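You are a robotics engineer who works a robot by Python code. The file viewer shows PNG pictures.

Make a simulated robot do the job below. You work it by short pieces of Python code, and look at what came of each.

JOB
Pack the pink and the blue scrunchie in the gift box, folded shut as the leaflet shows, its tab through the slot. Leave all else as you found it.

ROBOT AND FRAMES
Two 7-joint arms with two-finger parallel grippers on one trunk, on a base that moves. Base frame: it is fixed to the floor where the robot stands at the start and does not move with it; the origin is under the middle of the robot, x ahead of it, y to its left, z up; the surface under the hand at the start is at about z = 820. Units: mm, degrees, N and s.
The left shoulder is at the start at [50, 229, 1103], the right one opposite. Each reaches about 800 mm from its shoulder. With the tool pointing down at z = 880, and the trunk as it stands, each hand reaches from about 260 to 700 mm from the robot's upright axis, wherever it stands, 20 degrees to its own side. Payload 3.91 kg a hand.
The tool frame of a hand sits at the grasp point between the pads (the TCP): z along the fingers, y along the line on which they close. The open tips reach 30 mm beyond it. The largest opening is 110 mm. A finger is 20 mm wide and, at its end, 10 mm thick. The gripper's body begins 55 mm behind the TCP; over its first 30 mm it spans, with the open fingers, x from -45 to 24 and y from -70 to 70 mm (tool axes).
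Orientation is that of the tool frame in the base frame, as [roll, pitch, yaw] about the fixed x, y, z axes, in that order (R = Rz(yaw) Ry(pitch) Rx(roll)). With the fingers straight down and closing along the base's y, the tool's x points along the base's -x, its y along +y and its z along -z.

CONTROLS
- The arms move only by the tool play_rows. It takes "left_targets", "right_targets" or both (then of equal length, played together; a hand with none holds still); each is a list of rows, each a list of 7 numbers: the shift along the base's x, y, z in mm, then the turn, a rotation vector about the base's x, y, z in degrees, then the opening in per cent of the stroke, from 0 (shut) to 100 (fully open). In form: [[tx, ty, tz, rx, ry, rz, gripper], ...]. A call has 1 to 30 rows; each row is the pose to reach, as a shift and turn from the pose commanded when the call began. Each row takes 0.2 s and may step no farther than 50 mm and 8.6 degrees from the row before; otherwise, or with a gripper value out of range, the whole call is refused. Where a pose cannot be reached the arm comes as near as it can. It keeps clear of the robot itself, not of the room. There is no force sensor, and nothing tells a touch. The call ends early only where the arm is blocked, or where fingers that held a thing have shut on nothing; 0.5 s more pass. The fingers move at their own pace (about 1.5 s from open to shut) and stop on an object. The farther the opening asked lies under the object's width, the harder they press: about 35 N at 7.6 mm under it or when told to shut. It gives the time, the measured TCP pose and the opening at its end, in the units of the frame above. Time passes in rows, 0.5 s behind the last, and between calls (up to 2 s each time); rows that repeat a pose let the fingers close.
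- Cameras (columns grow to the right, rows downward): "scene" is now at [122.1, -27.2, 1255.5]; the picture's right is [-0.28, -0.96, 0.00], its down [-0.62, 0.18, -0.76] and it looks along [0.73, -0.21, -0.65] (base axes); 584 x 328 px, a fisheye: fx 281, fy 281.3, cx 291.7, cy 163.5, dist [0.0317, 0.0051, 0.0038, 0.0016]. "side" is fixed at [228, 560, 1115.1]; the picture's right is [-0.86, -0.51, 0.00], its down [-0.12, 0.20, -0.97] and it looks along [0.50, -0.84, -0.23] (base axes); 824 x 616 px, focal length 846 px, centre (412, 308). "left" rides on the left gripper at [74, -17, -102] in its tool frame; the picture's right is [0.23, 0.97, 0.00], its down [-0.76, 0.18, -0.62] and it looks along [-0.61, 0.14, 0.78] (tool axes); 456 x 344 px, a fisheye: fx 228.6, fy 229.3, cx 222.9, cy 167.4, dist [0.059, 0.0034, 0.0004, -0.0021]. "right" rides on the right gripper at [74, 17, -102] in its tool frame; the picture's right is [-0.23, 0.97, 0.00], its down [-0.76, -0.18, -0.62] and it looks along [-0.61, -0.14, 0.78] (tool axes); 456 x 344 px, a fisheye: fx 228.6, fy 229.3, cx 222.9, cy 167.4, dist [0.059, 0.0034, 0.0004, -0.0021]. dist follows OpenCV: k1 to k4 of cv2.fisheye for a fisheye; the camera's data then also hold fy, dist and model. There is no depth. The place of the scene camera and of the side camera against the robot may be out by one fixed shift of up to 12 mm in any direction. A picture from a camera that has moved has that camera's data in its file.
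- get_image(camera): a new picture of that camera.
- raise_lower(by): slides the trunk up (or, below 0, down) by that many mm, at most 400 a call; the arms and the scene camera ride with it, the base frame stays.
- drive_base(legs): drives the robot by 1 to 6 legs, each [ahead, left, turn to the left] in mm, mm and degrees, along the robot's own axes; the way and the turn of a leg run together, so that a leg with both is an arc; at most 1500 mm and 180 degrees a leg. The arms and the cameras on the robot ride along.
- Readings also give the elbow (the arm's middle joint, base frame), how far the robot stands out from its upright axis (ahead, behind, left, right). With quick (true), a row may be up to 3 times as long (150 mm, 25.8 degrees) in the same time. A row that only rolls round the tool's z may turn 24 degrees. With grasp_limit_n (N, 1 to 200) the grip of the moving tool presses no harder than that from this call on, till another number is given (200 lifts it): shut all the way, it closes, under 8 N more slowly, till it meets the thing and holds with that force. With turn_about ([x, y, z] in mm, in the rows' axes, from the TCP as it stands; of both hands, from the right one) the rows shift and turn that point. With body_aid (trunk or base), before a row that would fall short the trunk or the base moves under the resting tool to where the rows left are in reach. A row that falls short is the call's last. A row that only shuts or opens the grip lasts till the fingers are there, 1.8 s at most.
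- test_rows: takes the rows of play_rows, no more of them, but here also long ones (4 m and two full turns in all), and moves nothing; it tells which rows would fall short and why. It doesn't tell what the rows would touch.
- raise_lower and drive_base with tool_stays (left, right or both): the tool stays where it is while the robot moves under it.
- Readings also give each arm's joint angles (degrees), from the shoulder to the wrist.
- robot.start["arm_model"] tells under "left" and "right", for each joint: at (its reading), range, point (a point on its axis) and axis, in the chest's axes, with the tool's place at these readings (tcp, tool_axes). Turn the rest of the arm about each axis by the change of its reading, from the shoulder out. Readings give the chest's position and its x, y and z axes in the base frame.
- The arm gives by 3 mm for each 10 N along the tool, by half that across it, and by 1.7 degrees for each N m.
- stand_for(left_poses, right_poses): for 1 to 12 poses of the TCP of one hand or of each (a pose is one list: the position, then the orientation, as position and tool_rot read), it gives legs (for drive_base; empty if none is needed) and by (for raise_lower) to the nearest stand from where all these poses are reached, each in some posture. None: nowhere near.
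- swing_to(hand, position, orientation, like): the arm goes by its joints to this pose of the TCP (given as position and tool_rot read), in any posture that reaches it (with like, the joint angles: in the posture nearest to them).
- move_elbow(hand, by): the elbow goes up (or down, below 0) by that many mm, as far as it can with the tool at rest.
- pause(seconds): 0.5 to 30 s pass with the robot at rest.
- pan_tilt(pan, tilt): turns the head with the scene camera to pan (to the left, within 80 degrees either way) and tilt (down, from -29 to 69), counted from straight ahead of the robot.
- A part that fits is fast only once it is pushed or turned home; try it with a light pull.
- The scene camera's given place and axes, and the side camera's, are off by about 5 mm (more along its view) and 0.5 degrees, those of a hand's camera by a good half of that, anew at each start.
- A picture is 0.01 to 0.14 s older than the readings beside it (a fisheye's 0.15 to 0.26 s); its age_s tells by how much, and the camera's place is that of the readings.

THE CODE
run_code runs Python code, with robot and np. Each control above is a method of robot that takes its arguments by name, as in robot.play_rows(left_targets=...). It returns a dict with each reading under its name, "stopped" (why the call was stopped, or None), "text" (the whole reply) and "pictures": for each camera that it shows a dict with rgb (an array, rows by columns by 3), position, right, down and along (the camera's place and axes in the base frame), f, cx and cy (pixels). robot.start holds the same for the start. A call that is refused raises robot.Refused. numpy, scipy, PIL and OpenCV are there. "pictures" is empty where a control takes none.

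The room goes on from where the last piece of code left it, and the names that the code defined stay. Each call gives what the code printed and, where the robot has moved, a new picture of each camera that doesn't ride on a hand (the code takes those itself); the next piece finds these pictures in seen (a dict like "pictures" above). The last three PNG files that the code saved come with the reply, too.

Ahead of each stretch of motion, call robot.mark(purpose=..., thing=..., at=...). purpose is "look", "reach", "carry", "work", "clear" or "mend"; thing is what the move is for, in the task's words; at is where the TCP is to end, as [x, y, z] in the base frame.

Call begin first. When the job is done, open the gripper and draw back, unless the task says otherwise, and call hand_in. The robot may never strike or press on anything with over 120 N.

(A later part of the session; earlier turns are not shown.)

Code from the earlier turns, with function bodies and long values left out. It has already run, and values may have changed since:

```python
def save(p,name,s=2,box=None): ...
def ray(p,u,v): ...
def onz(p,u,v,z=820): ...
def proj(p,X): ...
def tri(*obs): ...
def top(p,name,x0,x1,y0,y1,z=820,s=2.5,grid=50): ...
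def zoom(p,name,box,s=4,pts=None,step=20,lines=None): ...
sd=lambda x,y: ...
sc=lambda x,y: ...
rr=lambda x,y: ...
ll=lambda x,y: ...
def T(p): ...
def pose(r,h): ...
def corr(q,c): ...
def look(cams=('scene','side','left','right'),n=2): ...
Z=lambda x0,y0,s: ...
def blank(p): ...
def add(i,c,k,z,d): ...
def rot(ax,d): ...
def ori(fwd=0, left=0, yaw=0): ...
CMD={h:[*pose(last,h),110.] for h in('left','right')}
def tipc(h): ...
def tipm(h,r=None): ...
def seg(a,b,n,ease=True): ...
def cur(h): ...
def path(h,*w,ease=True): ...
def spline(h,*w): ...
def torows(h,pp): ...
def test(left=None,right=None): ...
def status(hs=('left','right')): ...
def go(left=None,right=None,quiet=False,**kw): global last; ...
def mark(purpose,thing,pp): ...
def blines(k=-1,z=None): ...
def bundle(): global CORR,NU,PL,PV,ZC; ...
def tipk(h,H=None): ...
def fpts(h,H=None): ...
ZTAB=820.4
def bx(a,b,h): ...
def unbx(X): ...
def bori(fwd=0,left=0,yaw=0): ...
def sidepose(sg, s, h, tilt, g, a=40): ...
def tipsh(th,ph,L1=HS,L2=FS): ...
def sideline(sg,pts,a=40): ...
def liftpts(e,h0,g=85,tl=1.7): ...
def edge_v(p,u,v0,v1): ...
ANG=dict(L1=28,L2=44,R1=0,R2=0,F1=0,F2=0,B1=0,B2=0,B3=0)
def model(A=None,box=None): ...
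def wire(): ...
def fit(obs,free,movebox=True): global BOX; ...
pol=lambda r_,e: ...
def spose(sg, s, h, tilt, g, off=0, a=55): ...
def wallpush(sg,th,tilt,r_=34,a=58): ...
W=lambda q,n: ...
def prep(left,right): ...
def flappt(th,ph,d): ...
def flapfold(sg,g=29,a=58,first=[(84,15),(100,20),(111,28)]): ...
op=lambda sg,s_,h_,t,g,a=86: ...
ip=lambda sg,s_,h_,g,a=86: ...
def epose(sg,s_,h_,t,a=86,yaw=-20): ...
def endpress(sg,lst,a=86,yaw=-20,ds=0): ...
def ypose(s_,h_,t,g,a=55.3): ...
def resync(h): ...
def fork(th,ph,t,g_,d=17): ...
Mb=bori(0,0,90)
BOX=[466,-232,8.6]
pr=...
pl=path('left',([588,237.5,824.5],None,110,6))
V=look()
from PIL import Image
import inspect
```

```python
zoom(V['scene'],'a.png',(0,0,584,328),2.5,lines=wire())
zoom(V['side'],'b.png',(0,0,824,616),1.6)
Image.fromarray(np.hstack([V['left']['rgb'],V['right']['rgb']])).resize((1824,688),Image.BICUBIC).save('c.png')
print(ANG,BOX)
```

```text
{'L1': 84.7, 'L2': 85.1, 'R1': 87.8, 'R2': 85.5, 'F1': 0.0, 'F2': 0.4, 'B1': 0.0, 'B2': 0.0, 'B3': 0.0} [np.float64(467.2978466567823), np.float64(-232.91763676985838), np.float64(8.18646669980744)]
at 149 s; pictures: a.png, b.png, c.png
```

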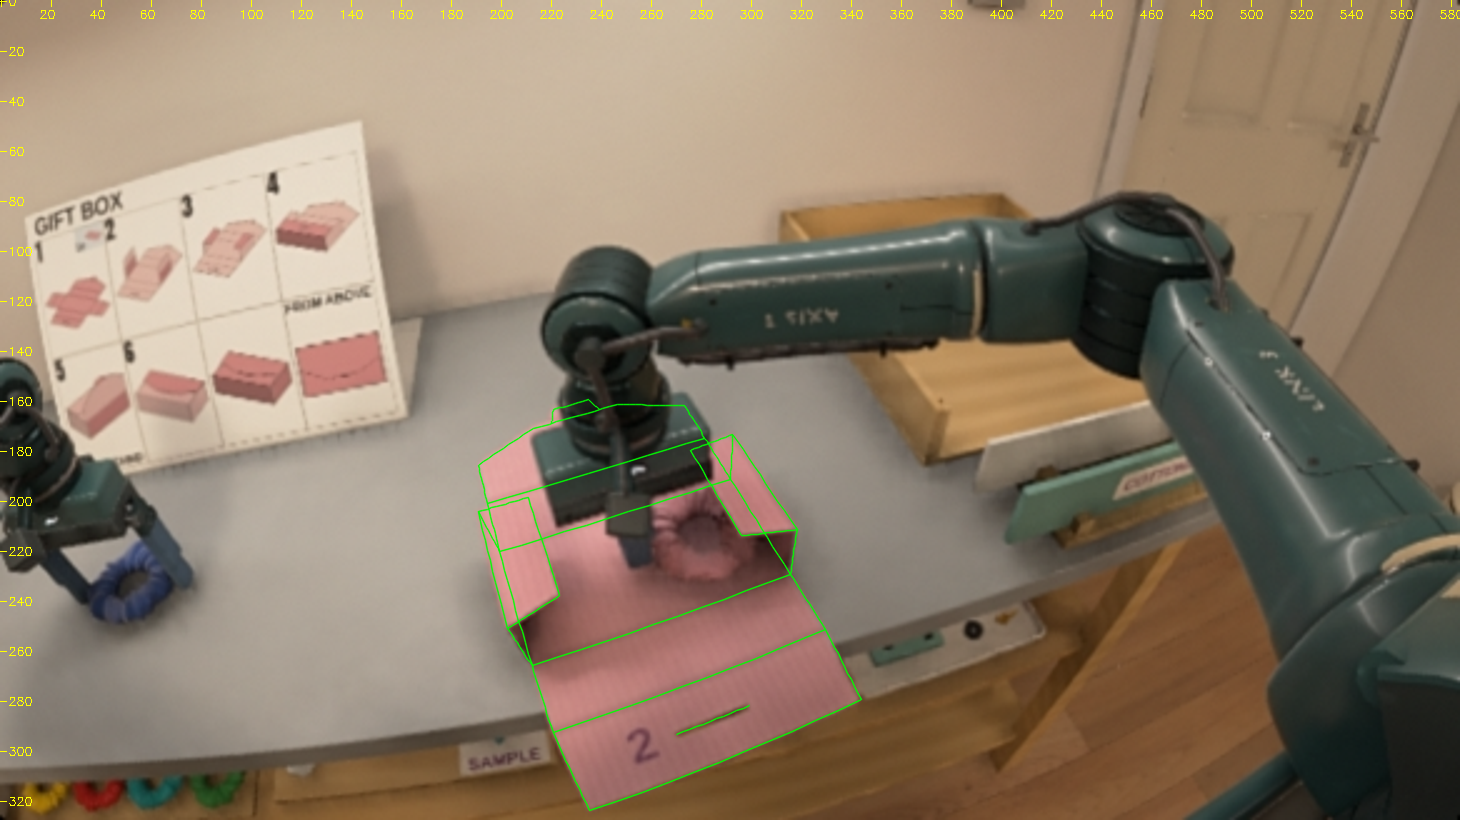

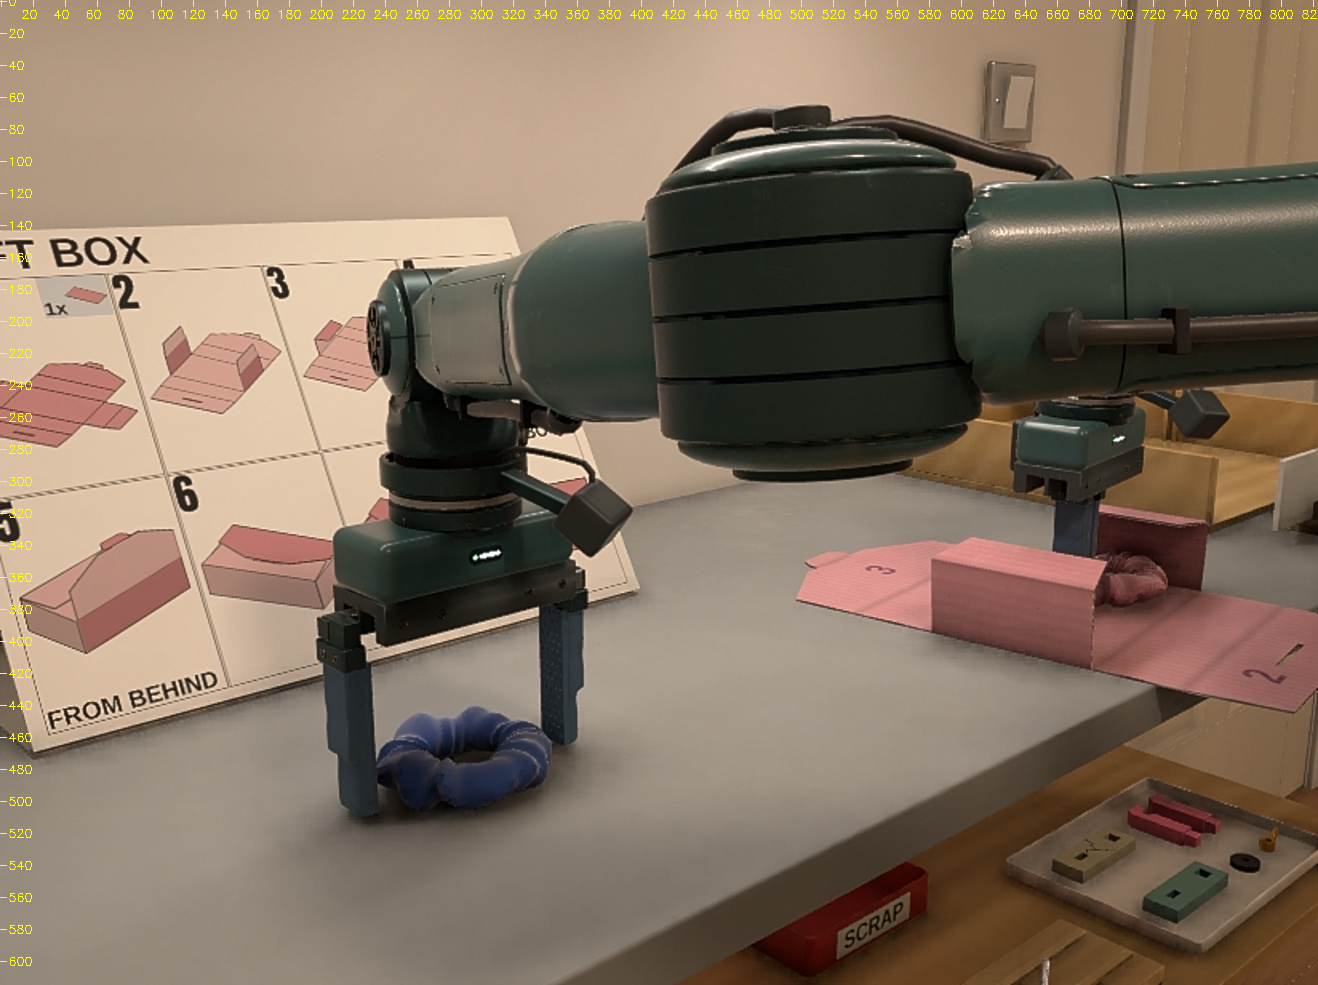

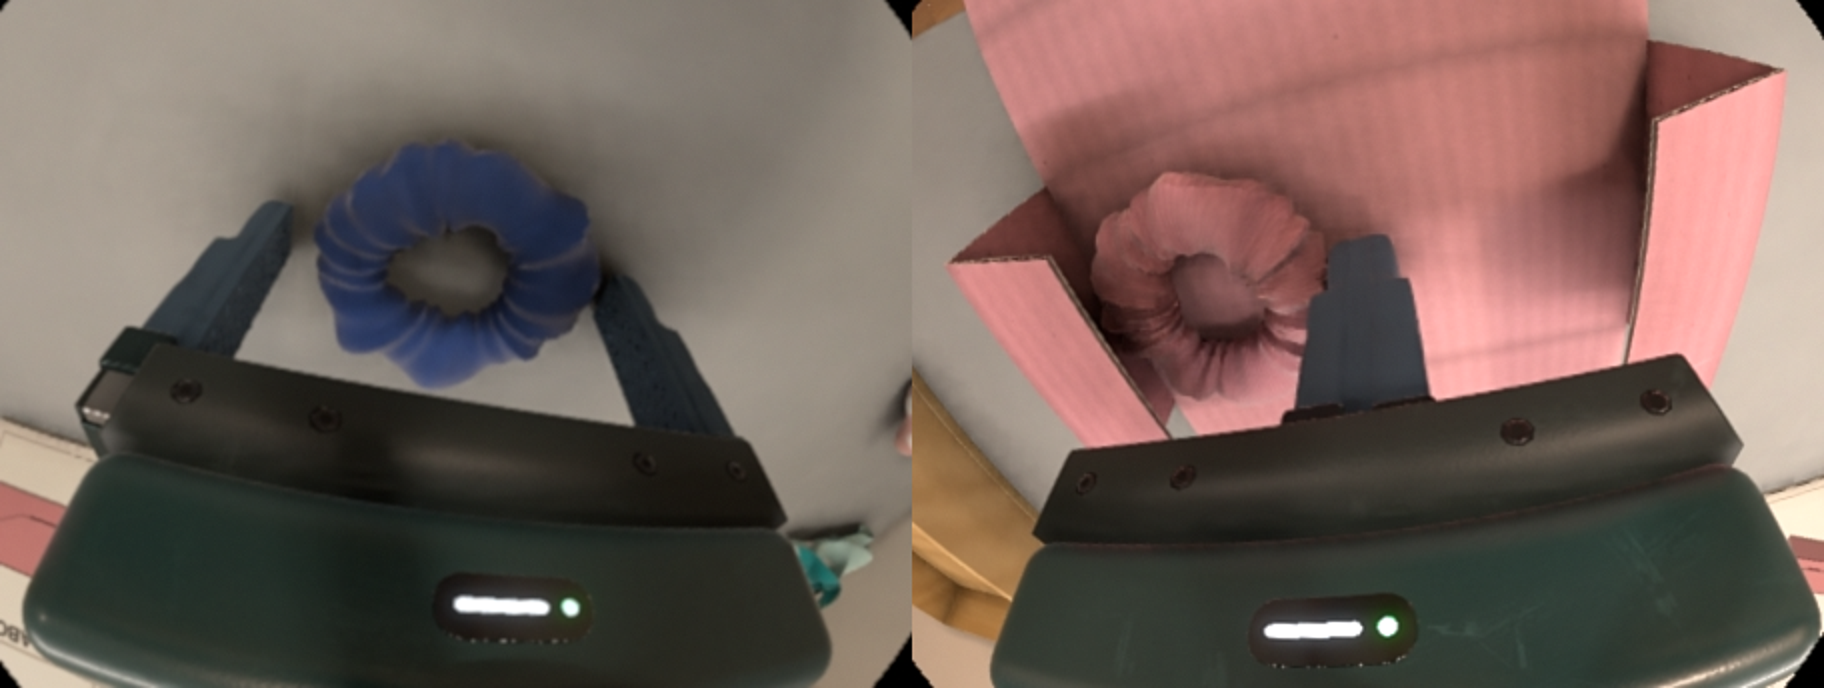

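```python
print(unbx(tipc('left')))
L0=path('left',(None,None,72,1),(None,None,62,1))
mark('reach','blue scrunchie',L0)
ok=go(left=L0,grasp_limit_n=8)
if ok:
    L=spline('left',((580,225,880),ori(0,0,10),None,3),((500,20,925),bori(0,0,65),None,8))
    R=spline('right',(bx(57,0,50),None,None,3),(bx(90,-40,90),bori(5,5,0),None,3),(bx(130,-205,95),bori(0,15,0),None,5))
    test(left=L,right=R)
```

```text
[186.45737251 448.43662991   4.1       ]
left tip [587.6 237.  825.3] tcp err [-0.3 -0.5  0.8] rot err [ 0.   0.1 -0.1] w 61.1 [84.5, 57.5, -92.2, 76.3, -91.2, 82.9, -161.5]
every row is in reach
at 153 s; pictures: scene, side
```

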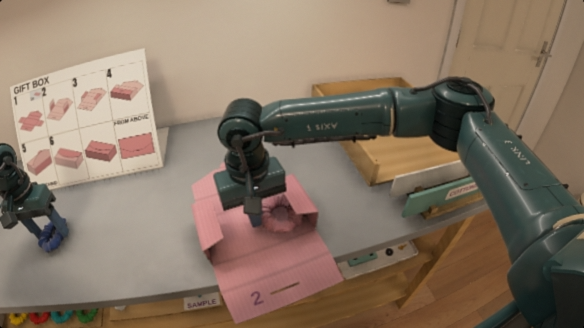

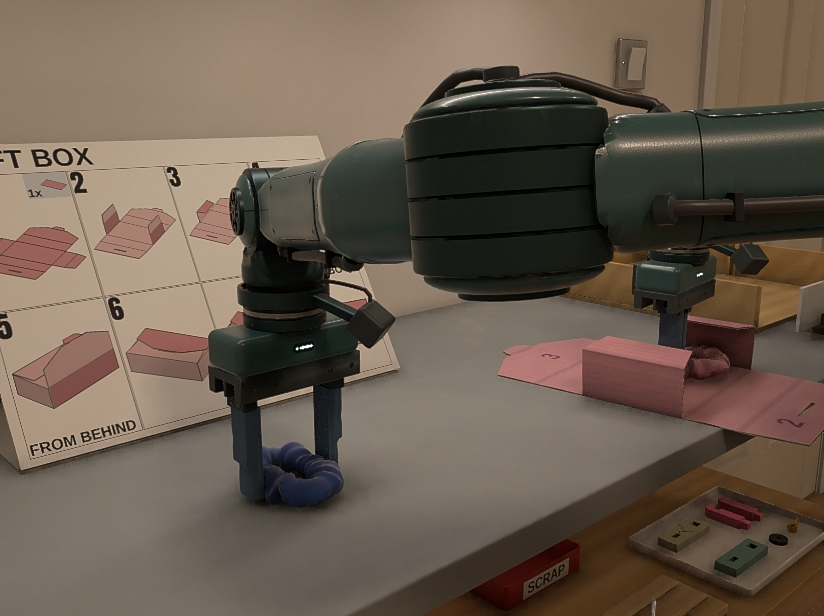

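```python
mark('carry','blue scrunchie',L)
ok=go(left=L,right=R)
V=look()
zoom(V['side'],'b.png',(400,150,824,500),3,lines=wire())
zoom(V['left'],'c.png',(0,0,456,344),2.5)
```

```text
left tip [497.9  19.4 924.3] tcp err [-2.1 -0.7 -0.7] rot err [ 0.1 -0.1 -0.2] w 60.8 [93.5, 46.8, -86.7, 109.6, -85.8, 94.8, -44.4]
right tip [ 626.  -418.2  915.1] tcp err [ 0.7 -0.9 -0.3] rot err [-0.1 -0.3 -0.1] w 0.0 [91.1, 44.4, -87.0, 72.0, -76.5, 88.4, -159.8]
at 156 s; pictures: scene, side, b.png, c.png
```

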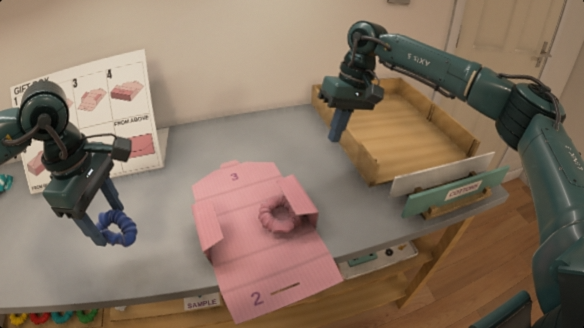

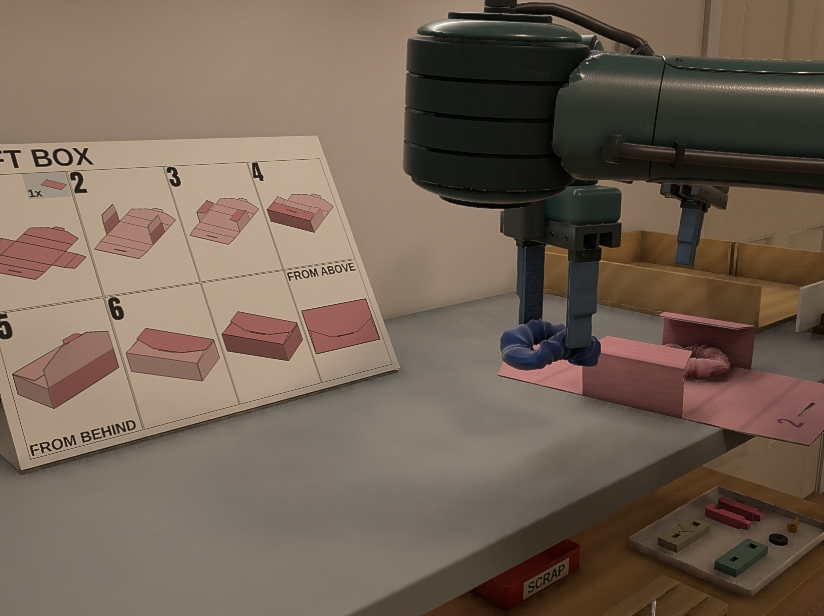

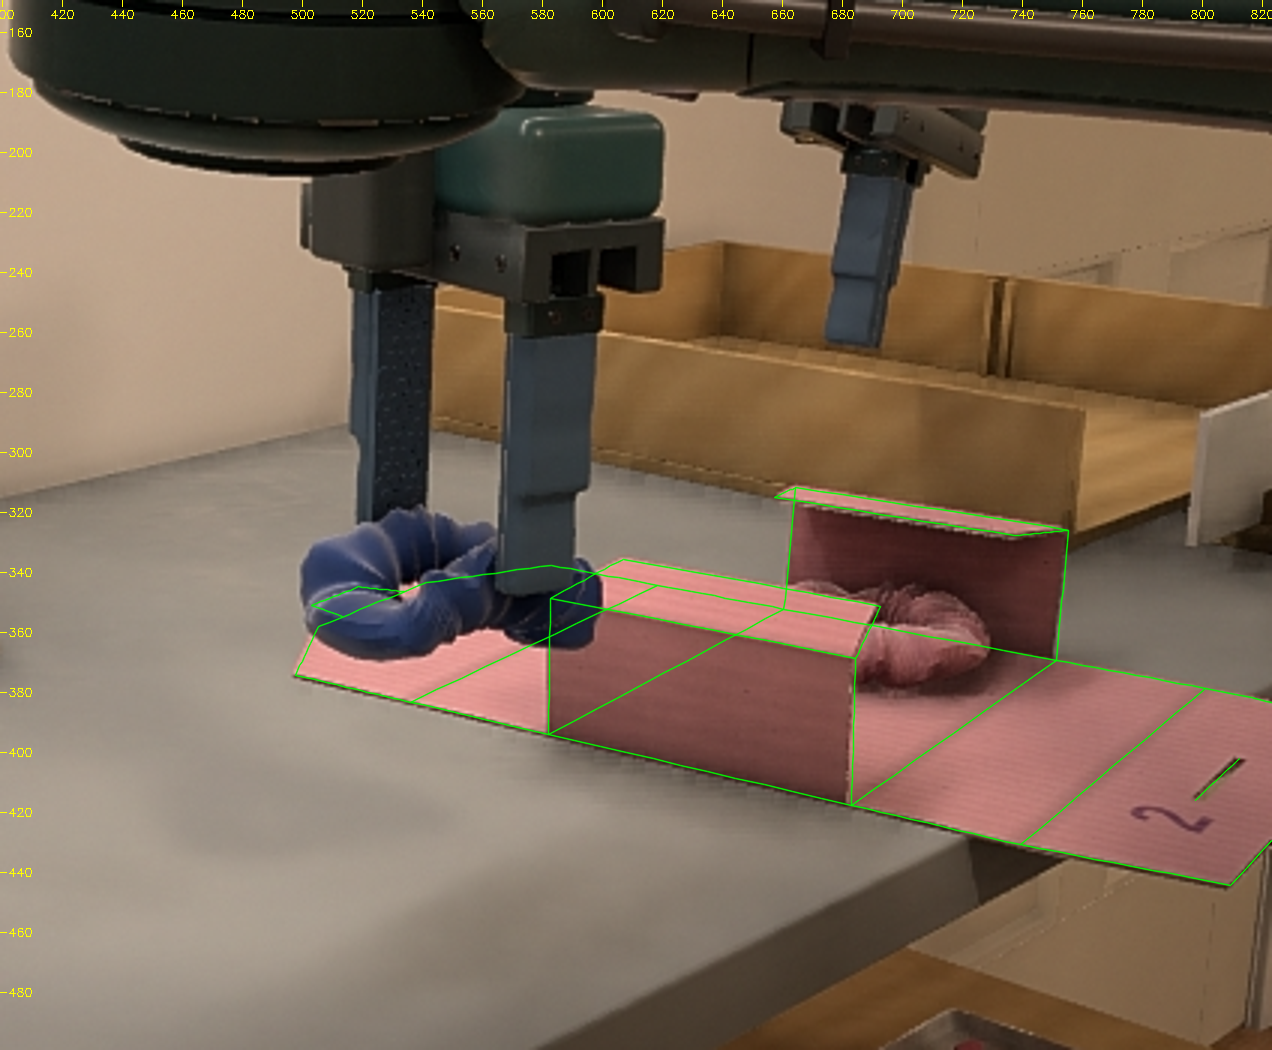

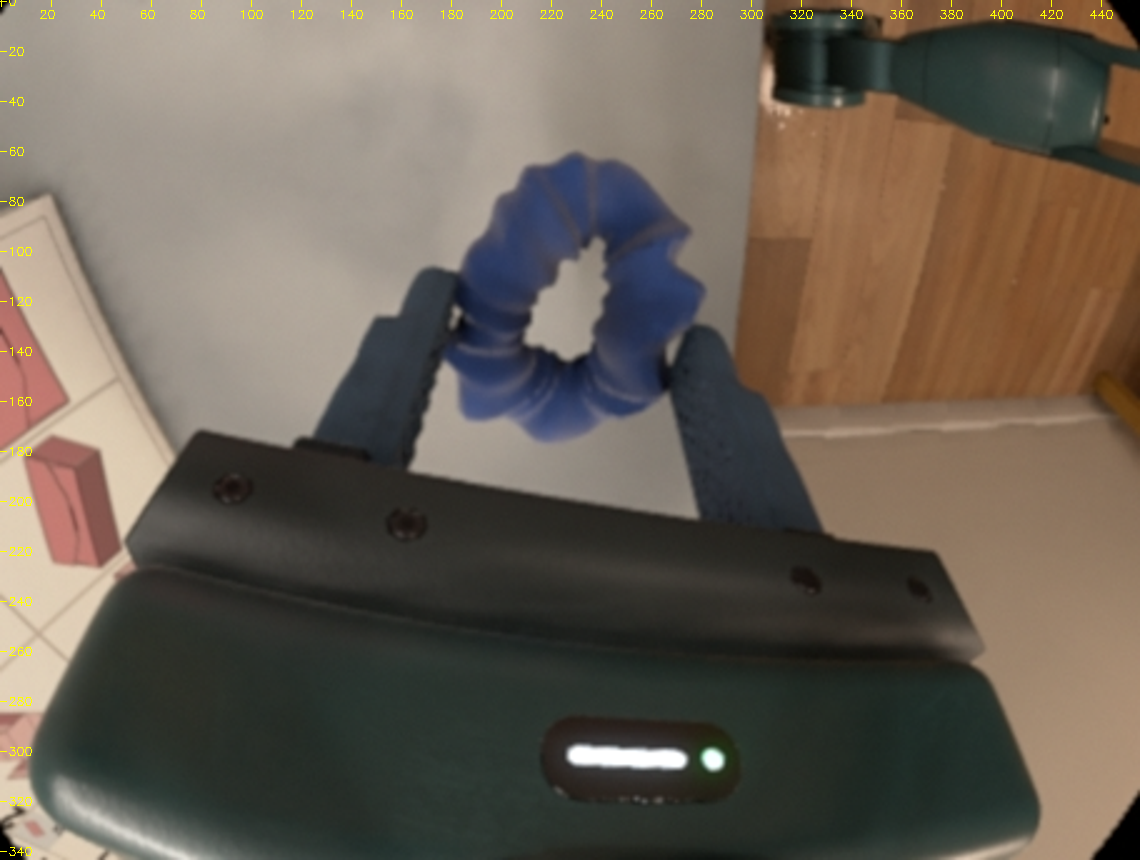

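```python
t,M=tipk('left')
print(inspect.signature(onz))
for uv in [(230,61),(222,176),(275,92),(281,116),(188,165)]:
    for dz in (0,8):
        X=onz(V['left'],uv,t[2]+dz) if len(inspect.signature(onz).parameters)==3 else onz(V['left'],*uv,t[2]+dz)
        print(uv,dz,(M.T@(X-t)).round(1))
zoom(V['scene'],'a.png',(180,150,360,328),6,lines=wire())
```

```text
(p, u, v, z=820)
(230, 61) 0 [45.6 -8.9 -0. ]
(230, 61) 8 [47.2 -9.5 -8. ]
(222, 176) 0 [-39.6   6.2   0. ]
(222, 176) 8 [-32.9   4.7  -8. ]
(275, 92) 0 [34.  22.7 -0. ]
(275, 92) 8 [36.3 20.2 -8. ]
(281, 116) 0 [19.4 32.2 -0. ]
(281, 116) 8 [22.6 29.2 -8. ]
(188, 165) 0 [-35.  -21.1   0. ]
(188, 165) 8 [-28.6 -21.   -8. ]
at 156 s; pictures: a.png
```

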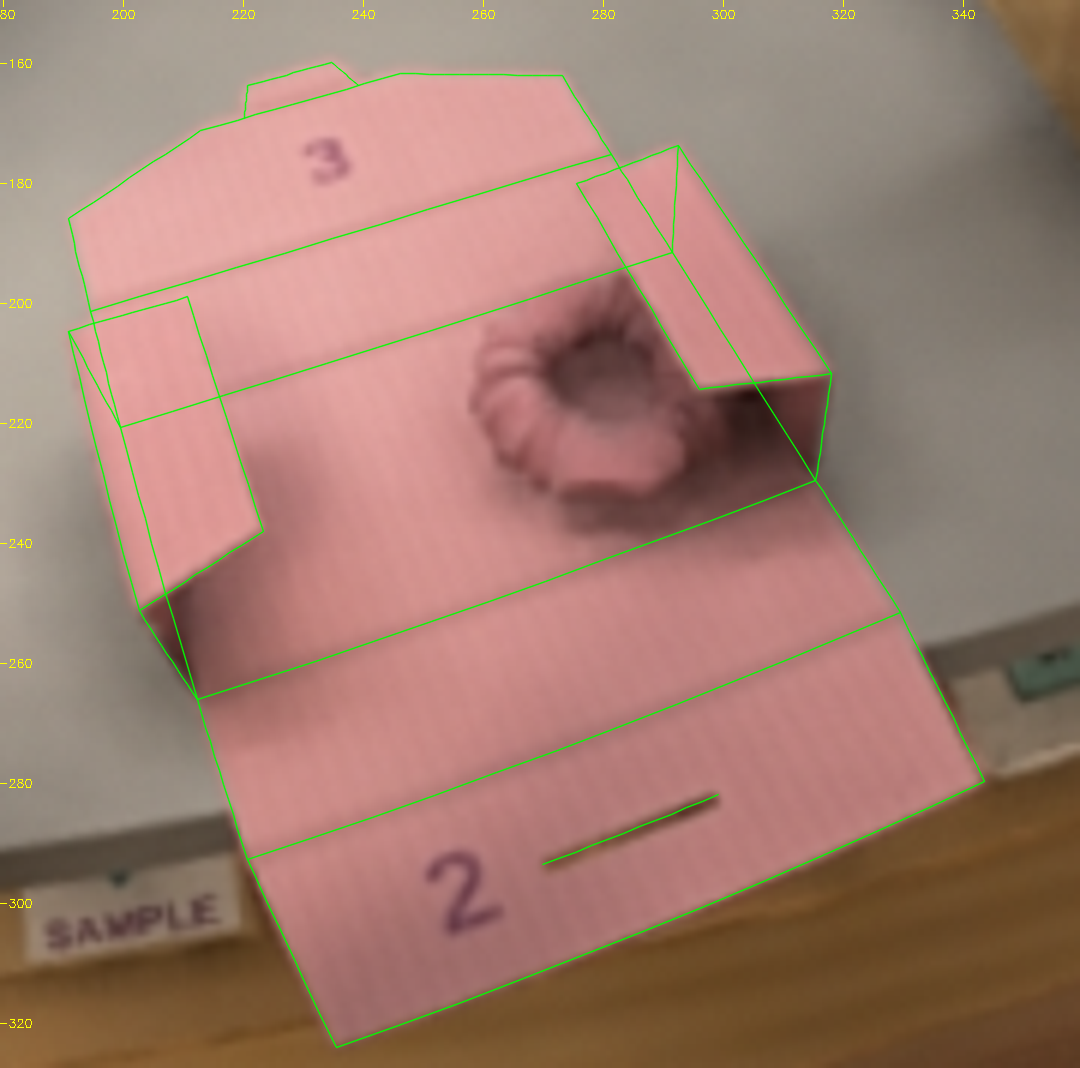

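```python
B90=bori(0,0,90)
L=spline('left',(bx(-28,160,85),bori(0,0,84),None,4),(bx(-54,85,48),B90,None,3),(bx(-40,50,24),None,None,2),(bx(48,50,21),None,None,4),(bx(55,50,14),None,None,1),(bx(55,50,5),None,None,2))
test(left=L)
mark('carry','blue scrunchie',L)
ok=go(left=L)
V=look()
zoom(V['scene'],'a.png',(160,130,360,328),5,lines=wire())
zoom(V['left'],'c.png',(0,0,456,344),2.5,lines=wire())
```

```text
every row is in reach
left tip [ 514.6 -175.6  823.8] tcp err [-0.1  0.  -1.6] rot err [-0.1 -0.2  0.1] w 61.3 [85.4, 12.1, -94.8, 88.5, -94.4, 84.0, -5.3]
at 159 s; pictures: scene, side, a.png, c.png
```

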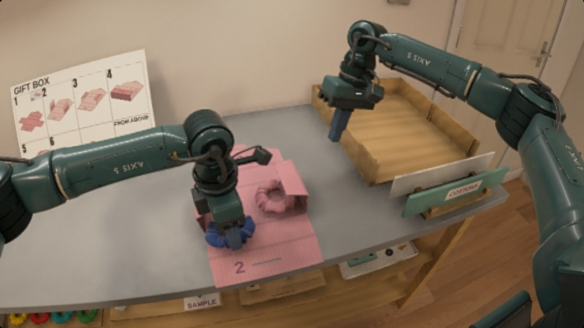

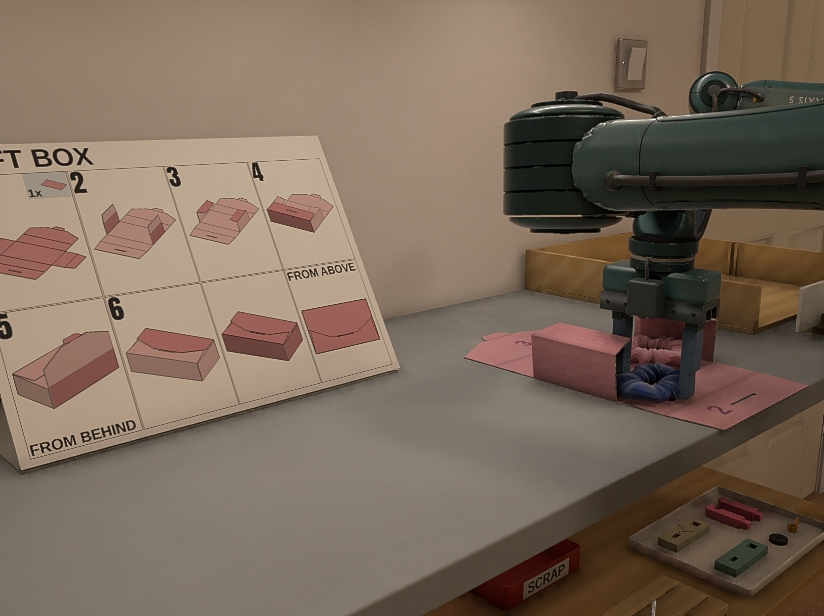

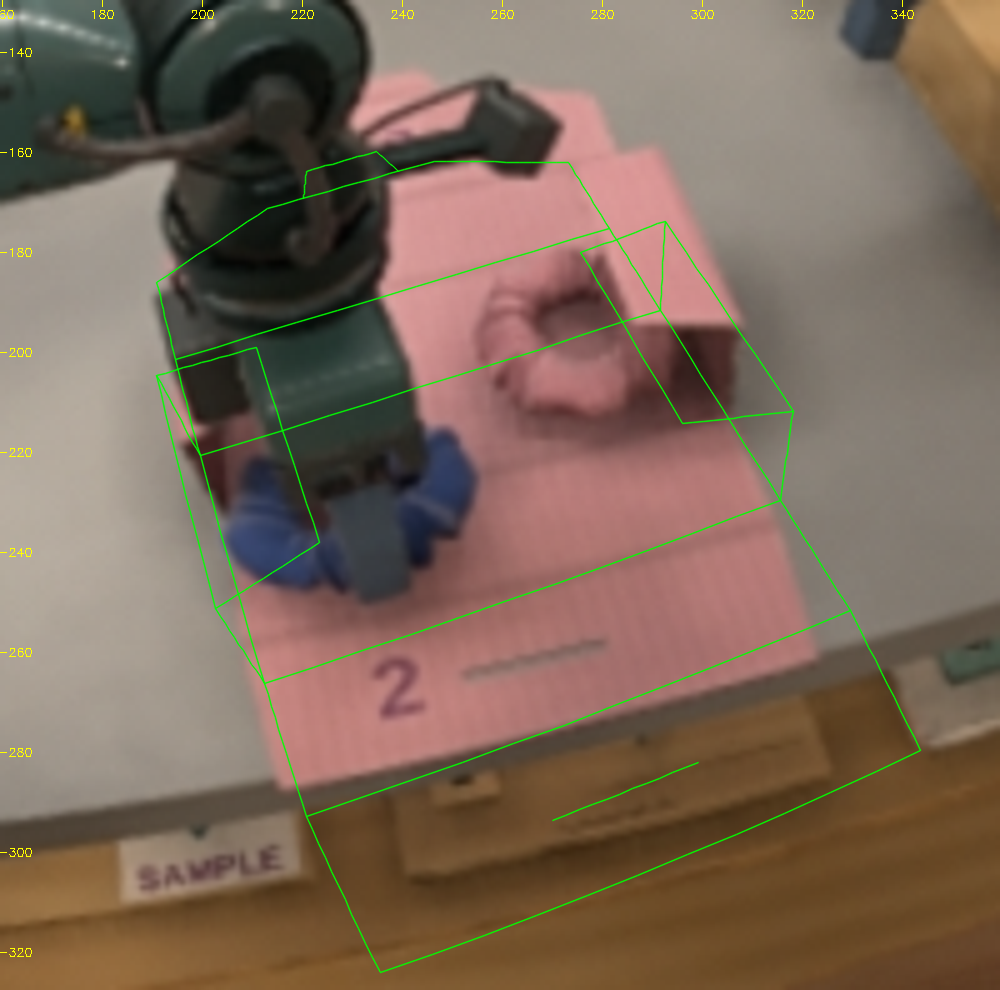

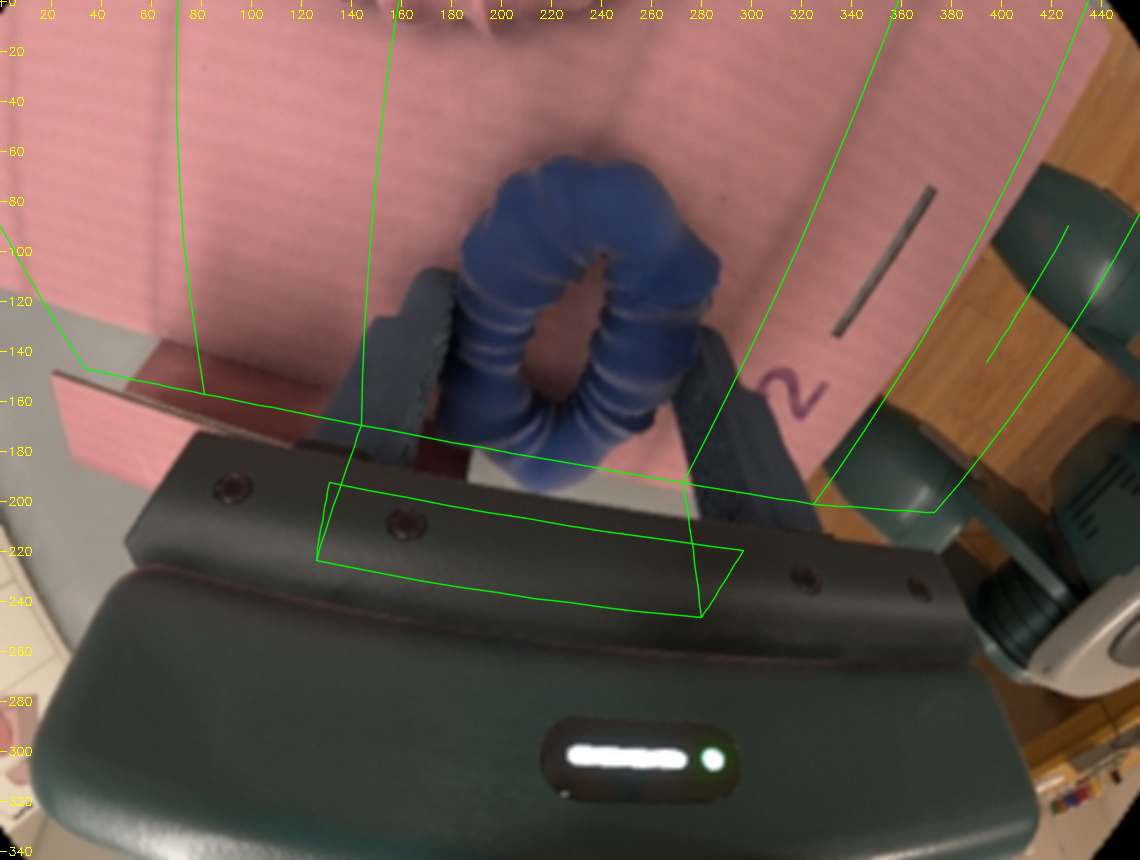

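```python
zoom(V['side'],'b.png',(440,240,824,460),4)
zoom(V['scene'],'a.png',(180,130,340,300),7)
zoom(V['right'],'c.png',(0,0,456,344),2.5)
```

```text
at 159 s; pictures: b.png, a.png, c.png
```

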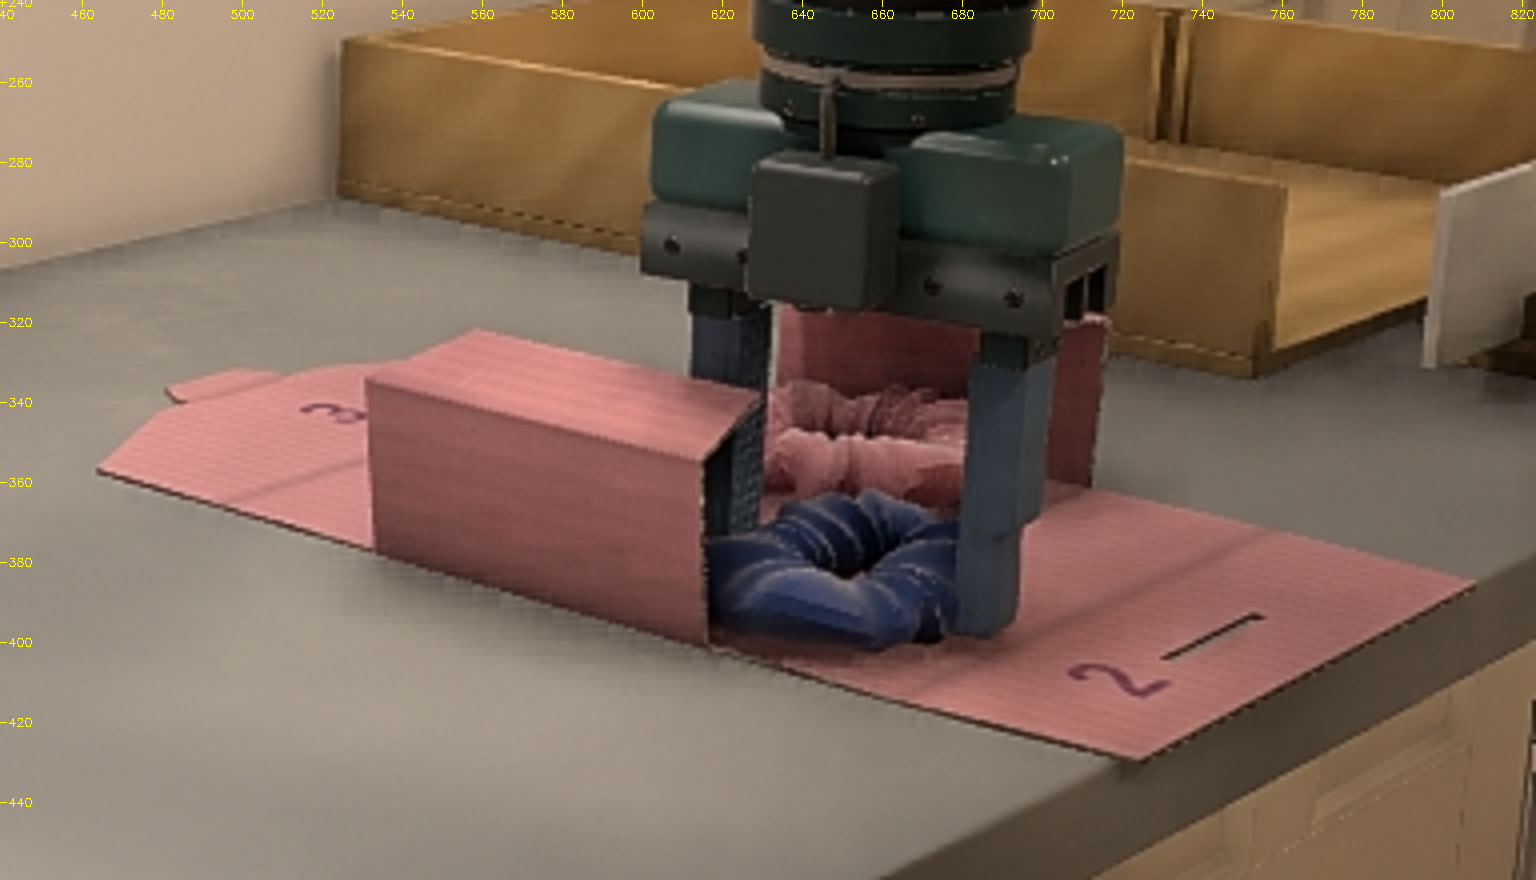

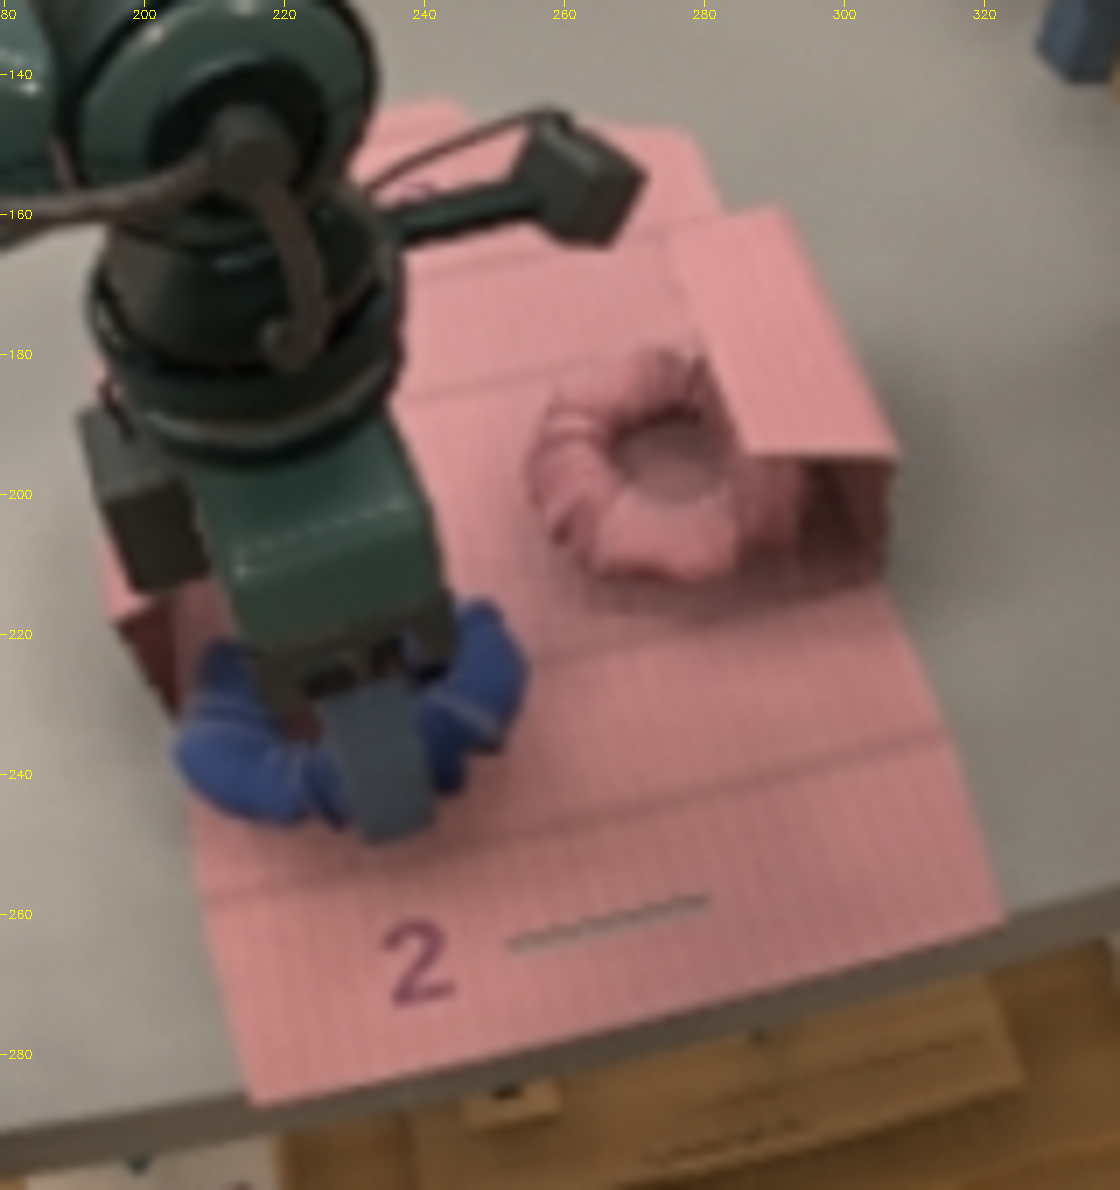

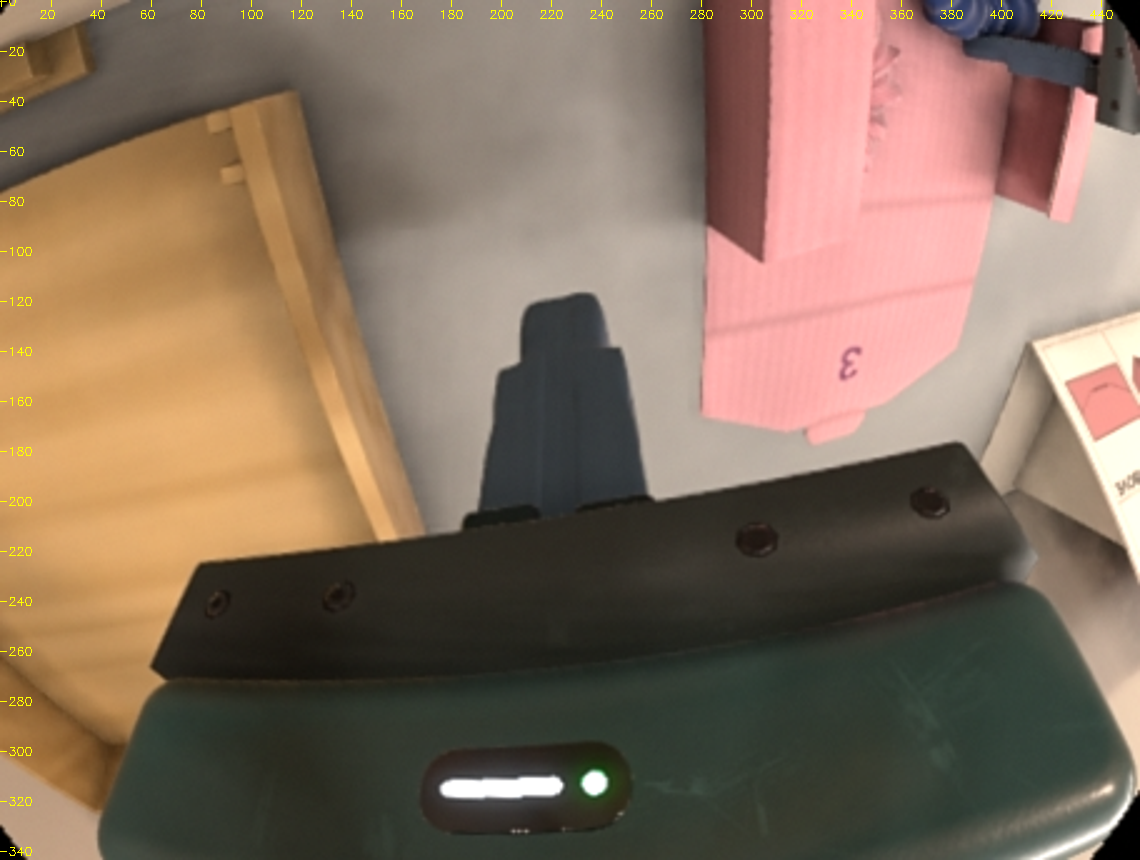

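```python
fit([(V['side'],Z(440,240,4),{'Lid_l':(97,469),'B_bl':(376,552),'B_fl':(709,646),'Lw_b':(366,379),'Lw_f':(702,460),'Lf_b':(478,329),'Lf_f':(760,393),'F_l':(1145,759),'F_r':(1476,584)}),
(V['scene'],Z(180,130,7),{'F_l':(252,1107),'F_r':(1005,916),'B_fr':(884,580),'Rw_f':(898,458),'Rf_f':(745,454),'Rw_b':(780,207),'Lw_f':(113,622)})],['L1','L2','R1','R2'],True)
print(unbx(tipm('left')),unbx(tipk('left')[0]))
zoom(V['left'],'c.png',(0,0,456,344),2.5,lines=wire())
```

```text
[ 526.1 -227.     0.7] {'L1': 82.2, 'L2': 84.5, 'R1': 87.3, 'R2': 86.5, 'F1': 0.0, 'F2': 0.4, 'B1': 0.0, 'B2': 0.0, 'B3': 0.0}
{'0Lid_l': (0.4, 0.2), '0B_bl': (-0.3, -0.6), '0B_fl': (0.2, 0.0), '0Lw_b': (0.2, 0.2), '0Lw_f': (0.4, 0.4), '0Lf_b': (-0.4, -0.1), '0Lf_f': (1.1, 0.1), '0F_l': (-1.0, -0.0), '0F_r': (-0.0, -0.5), '1F_l': (-0.0, -0.1), '1F_r': (0.3, 0.5), '1B_fr': (-0.2, 0.0), '1Rw_f': (-0.2, -0.6), '1Rf_f': (0.1, 0.0), '1Rw_b': (-0.1, -0.4), '1Lw_f': (-0.8, 0.1)}
[-10.83989956  51.52160496   3.40022846] [-11.21953622  50.78399592   5.80985228]
at 159 s; pictures: c.png
```

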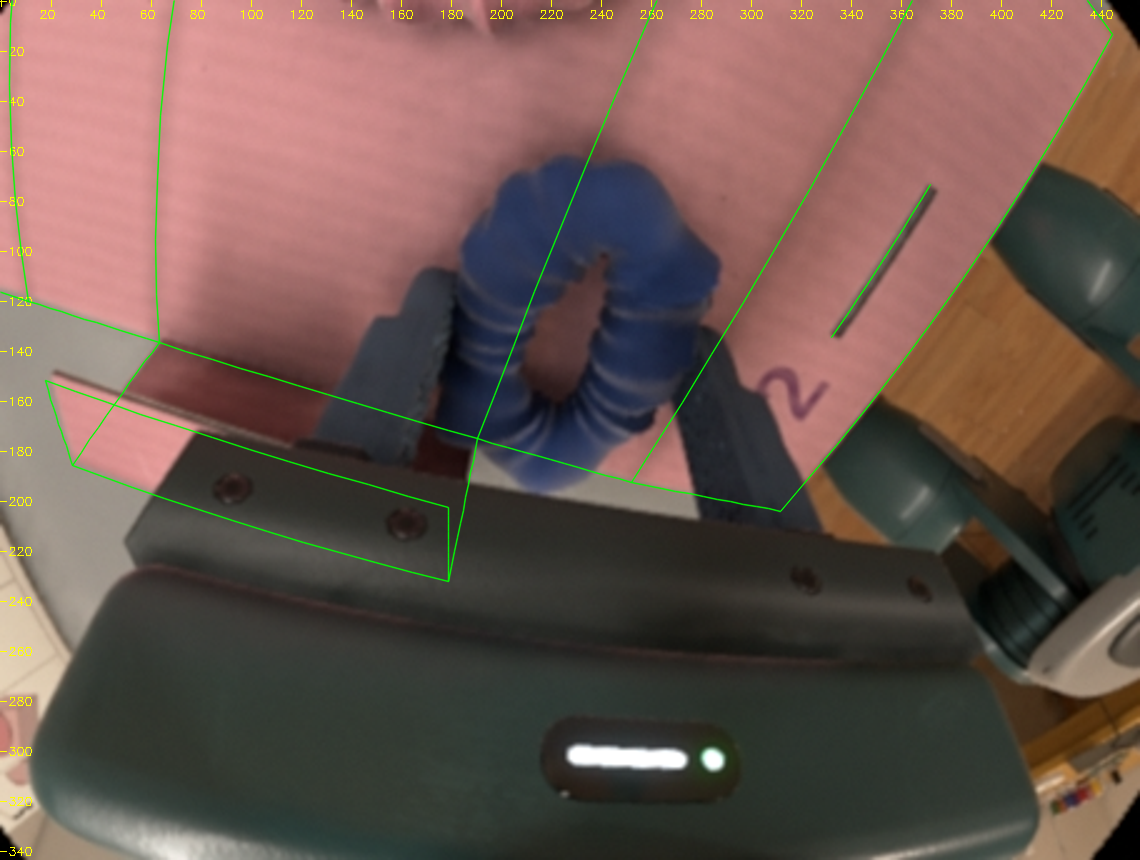

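```python
for uv in [(213,198),(232,62),(225,62),(250,64),(176,165),(185,98)]:
    print(uv,[unbx(onz(V['left'],*uv,ZTAB+h)).round(0) for h in (10,16,22)])
for uv in [(195,14),(170,10),(222,11)]:
    print('pink',uv,[unbx(onz(V['left'],*uv,ZTAB+h)).round(0) for h in (10,16,22)])
z=Z(180,130,7)
for xy in [(172,745),(527,670),(526,480)]:
    print('scene',xy,[unbx(onz(V['scene'],*z(*xy),ZTAB+h)).round(0) for h in (10,16,22)])
a=top(V['left'],'a.png',440,660,-300,-90,z=ZTAB+16,s=4,grid=20)
b=top(V['scene'],'b.png',440,660,-340,-90,z=ZTAB+16,s=4,grid=20)
```

```text
(213, 198) [array([-23., 111.,  10.]), array([-21., 105.,  16.]), array([-19.,  99.,  22.])]
(232, 62) [array([ 3.,  6., 10.]), array([ 3.,  5., 16.]), array([ 4.,  4., 22.])]
(225, 62) [array([ 6.,  8., 10.]), array([ 7.,  6., 16.]), array([ 7.,  5., 22.])]
(250, 64) [array([-7.,  3., 10.]), array([-6.,  2., 16.]), array([-5.,  1., 22.])]
(176, 165) [array([14., 88., 10.]), array([14., 83., 16.]), array([14., 78., 22.])]
(185, 98) [array([21., 36., 10.]), array([21., 34., 16.]), array([21., 31., 22.])]
pink (195, 14) [array([ 31., -12.,  10.]), array([ 30., -12.,  16.]), array([ 29., -12.,  22.])]
pink (170, 10) [array([ 44., -10.,  10.]), array([ 43., -10.,  16.]), array([ 41., -11.,  22.])]
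pink (222, 11) [array([ 18., -18.,  10.]), array([ 18., -18.,  16.]), array([ 18., -18.,  22.])]
scene (172, 745) [array([-10., 102.,  10.]), array([-14., 101.,  16.]), array([-19., 100.,  22.])]
scene (527, 670) [array([-10.,   4.,  10.]), array([-14.,   4.,  16.]), array([-19.,   4.,  22.])]
scene (526, 480) [array([ 59., -10.,  10.]), array([ 53., -10.,  16.]), array([48., -9., 22.])]
at 159 s; pictures: a.png, b.png
```

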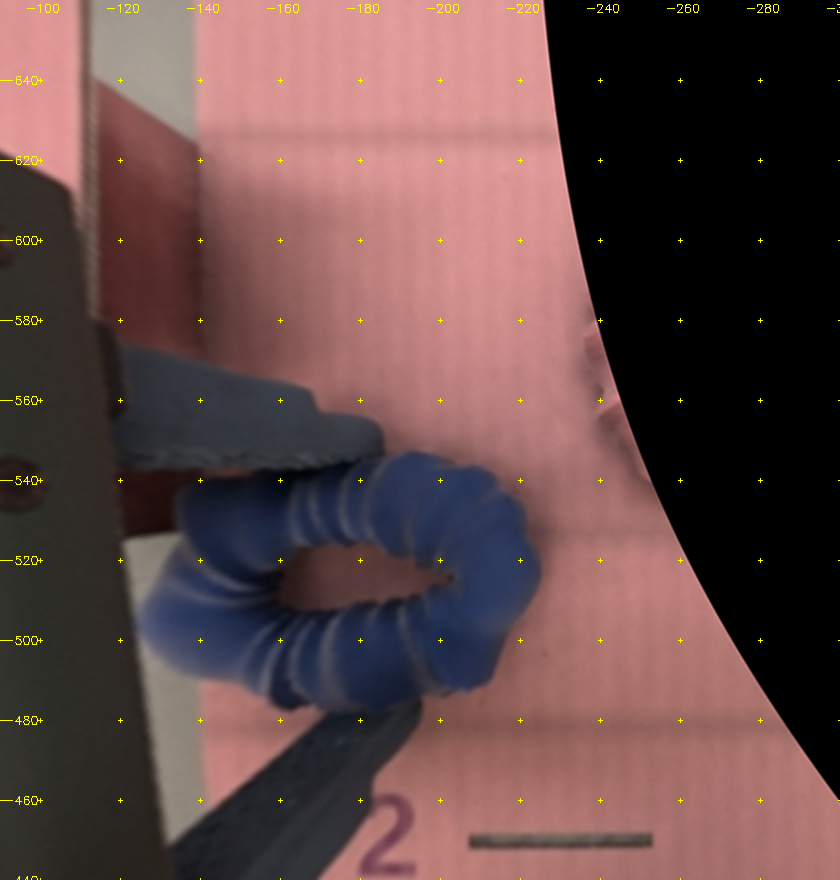

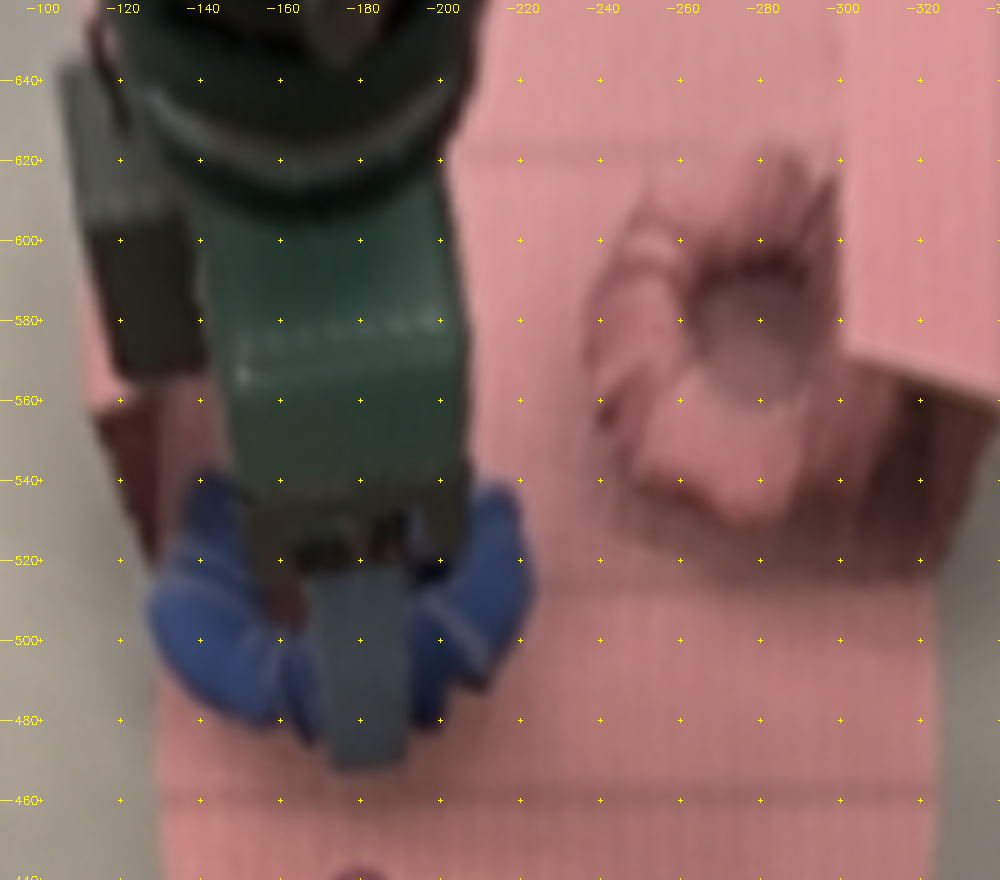

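```python
B90=bori(0,0,90)
L=spline('left',(bx(-12,49,20),bori(0,0,95),None,2),(bx(-10,44,31),B90,None,2))
mark('mend','blue scrunchie',L)
ok=go(left=L)
V=look()
zoom(V['side'],'b.png',(440,240,824,460),4,lines=wire(),pts=fpts('left'))
zoom(V['scene'],'a.png',(180,130,340,300),7,lines=wire())
zoom(V['left'],'c.png',(0,0,456,344),2.5,lines=wire())
```

```text
left tip [ 515.3 -184.3  849.6] tcp err [-0.4 -1.1 -1.8] rot err [ 0.  -0.2  0.2] w 60.9 [87.8, 11.0, -93.0, 88.0, -92.2, 86.3, -12.4]
at 161 s; pictures: scene, side, b.png, a.png, c.png
```

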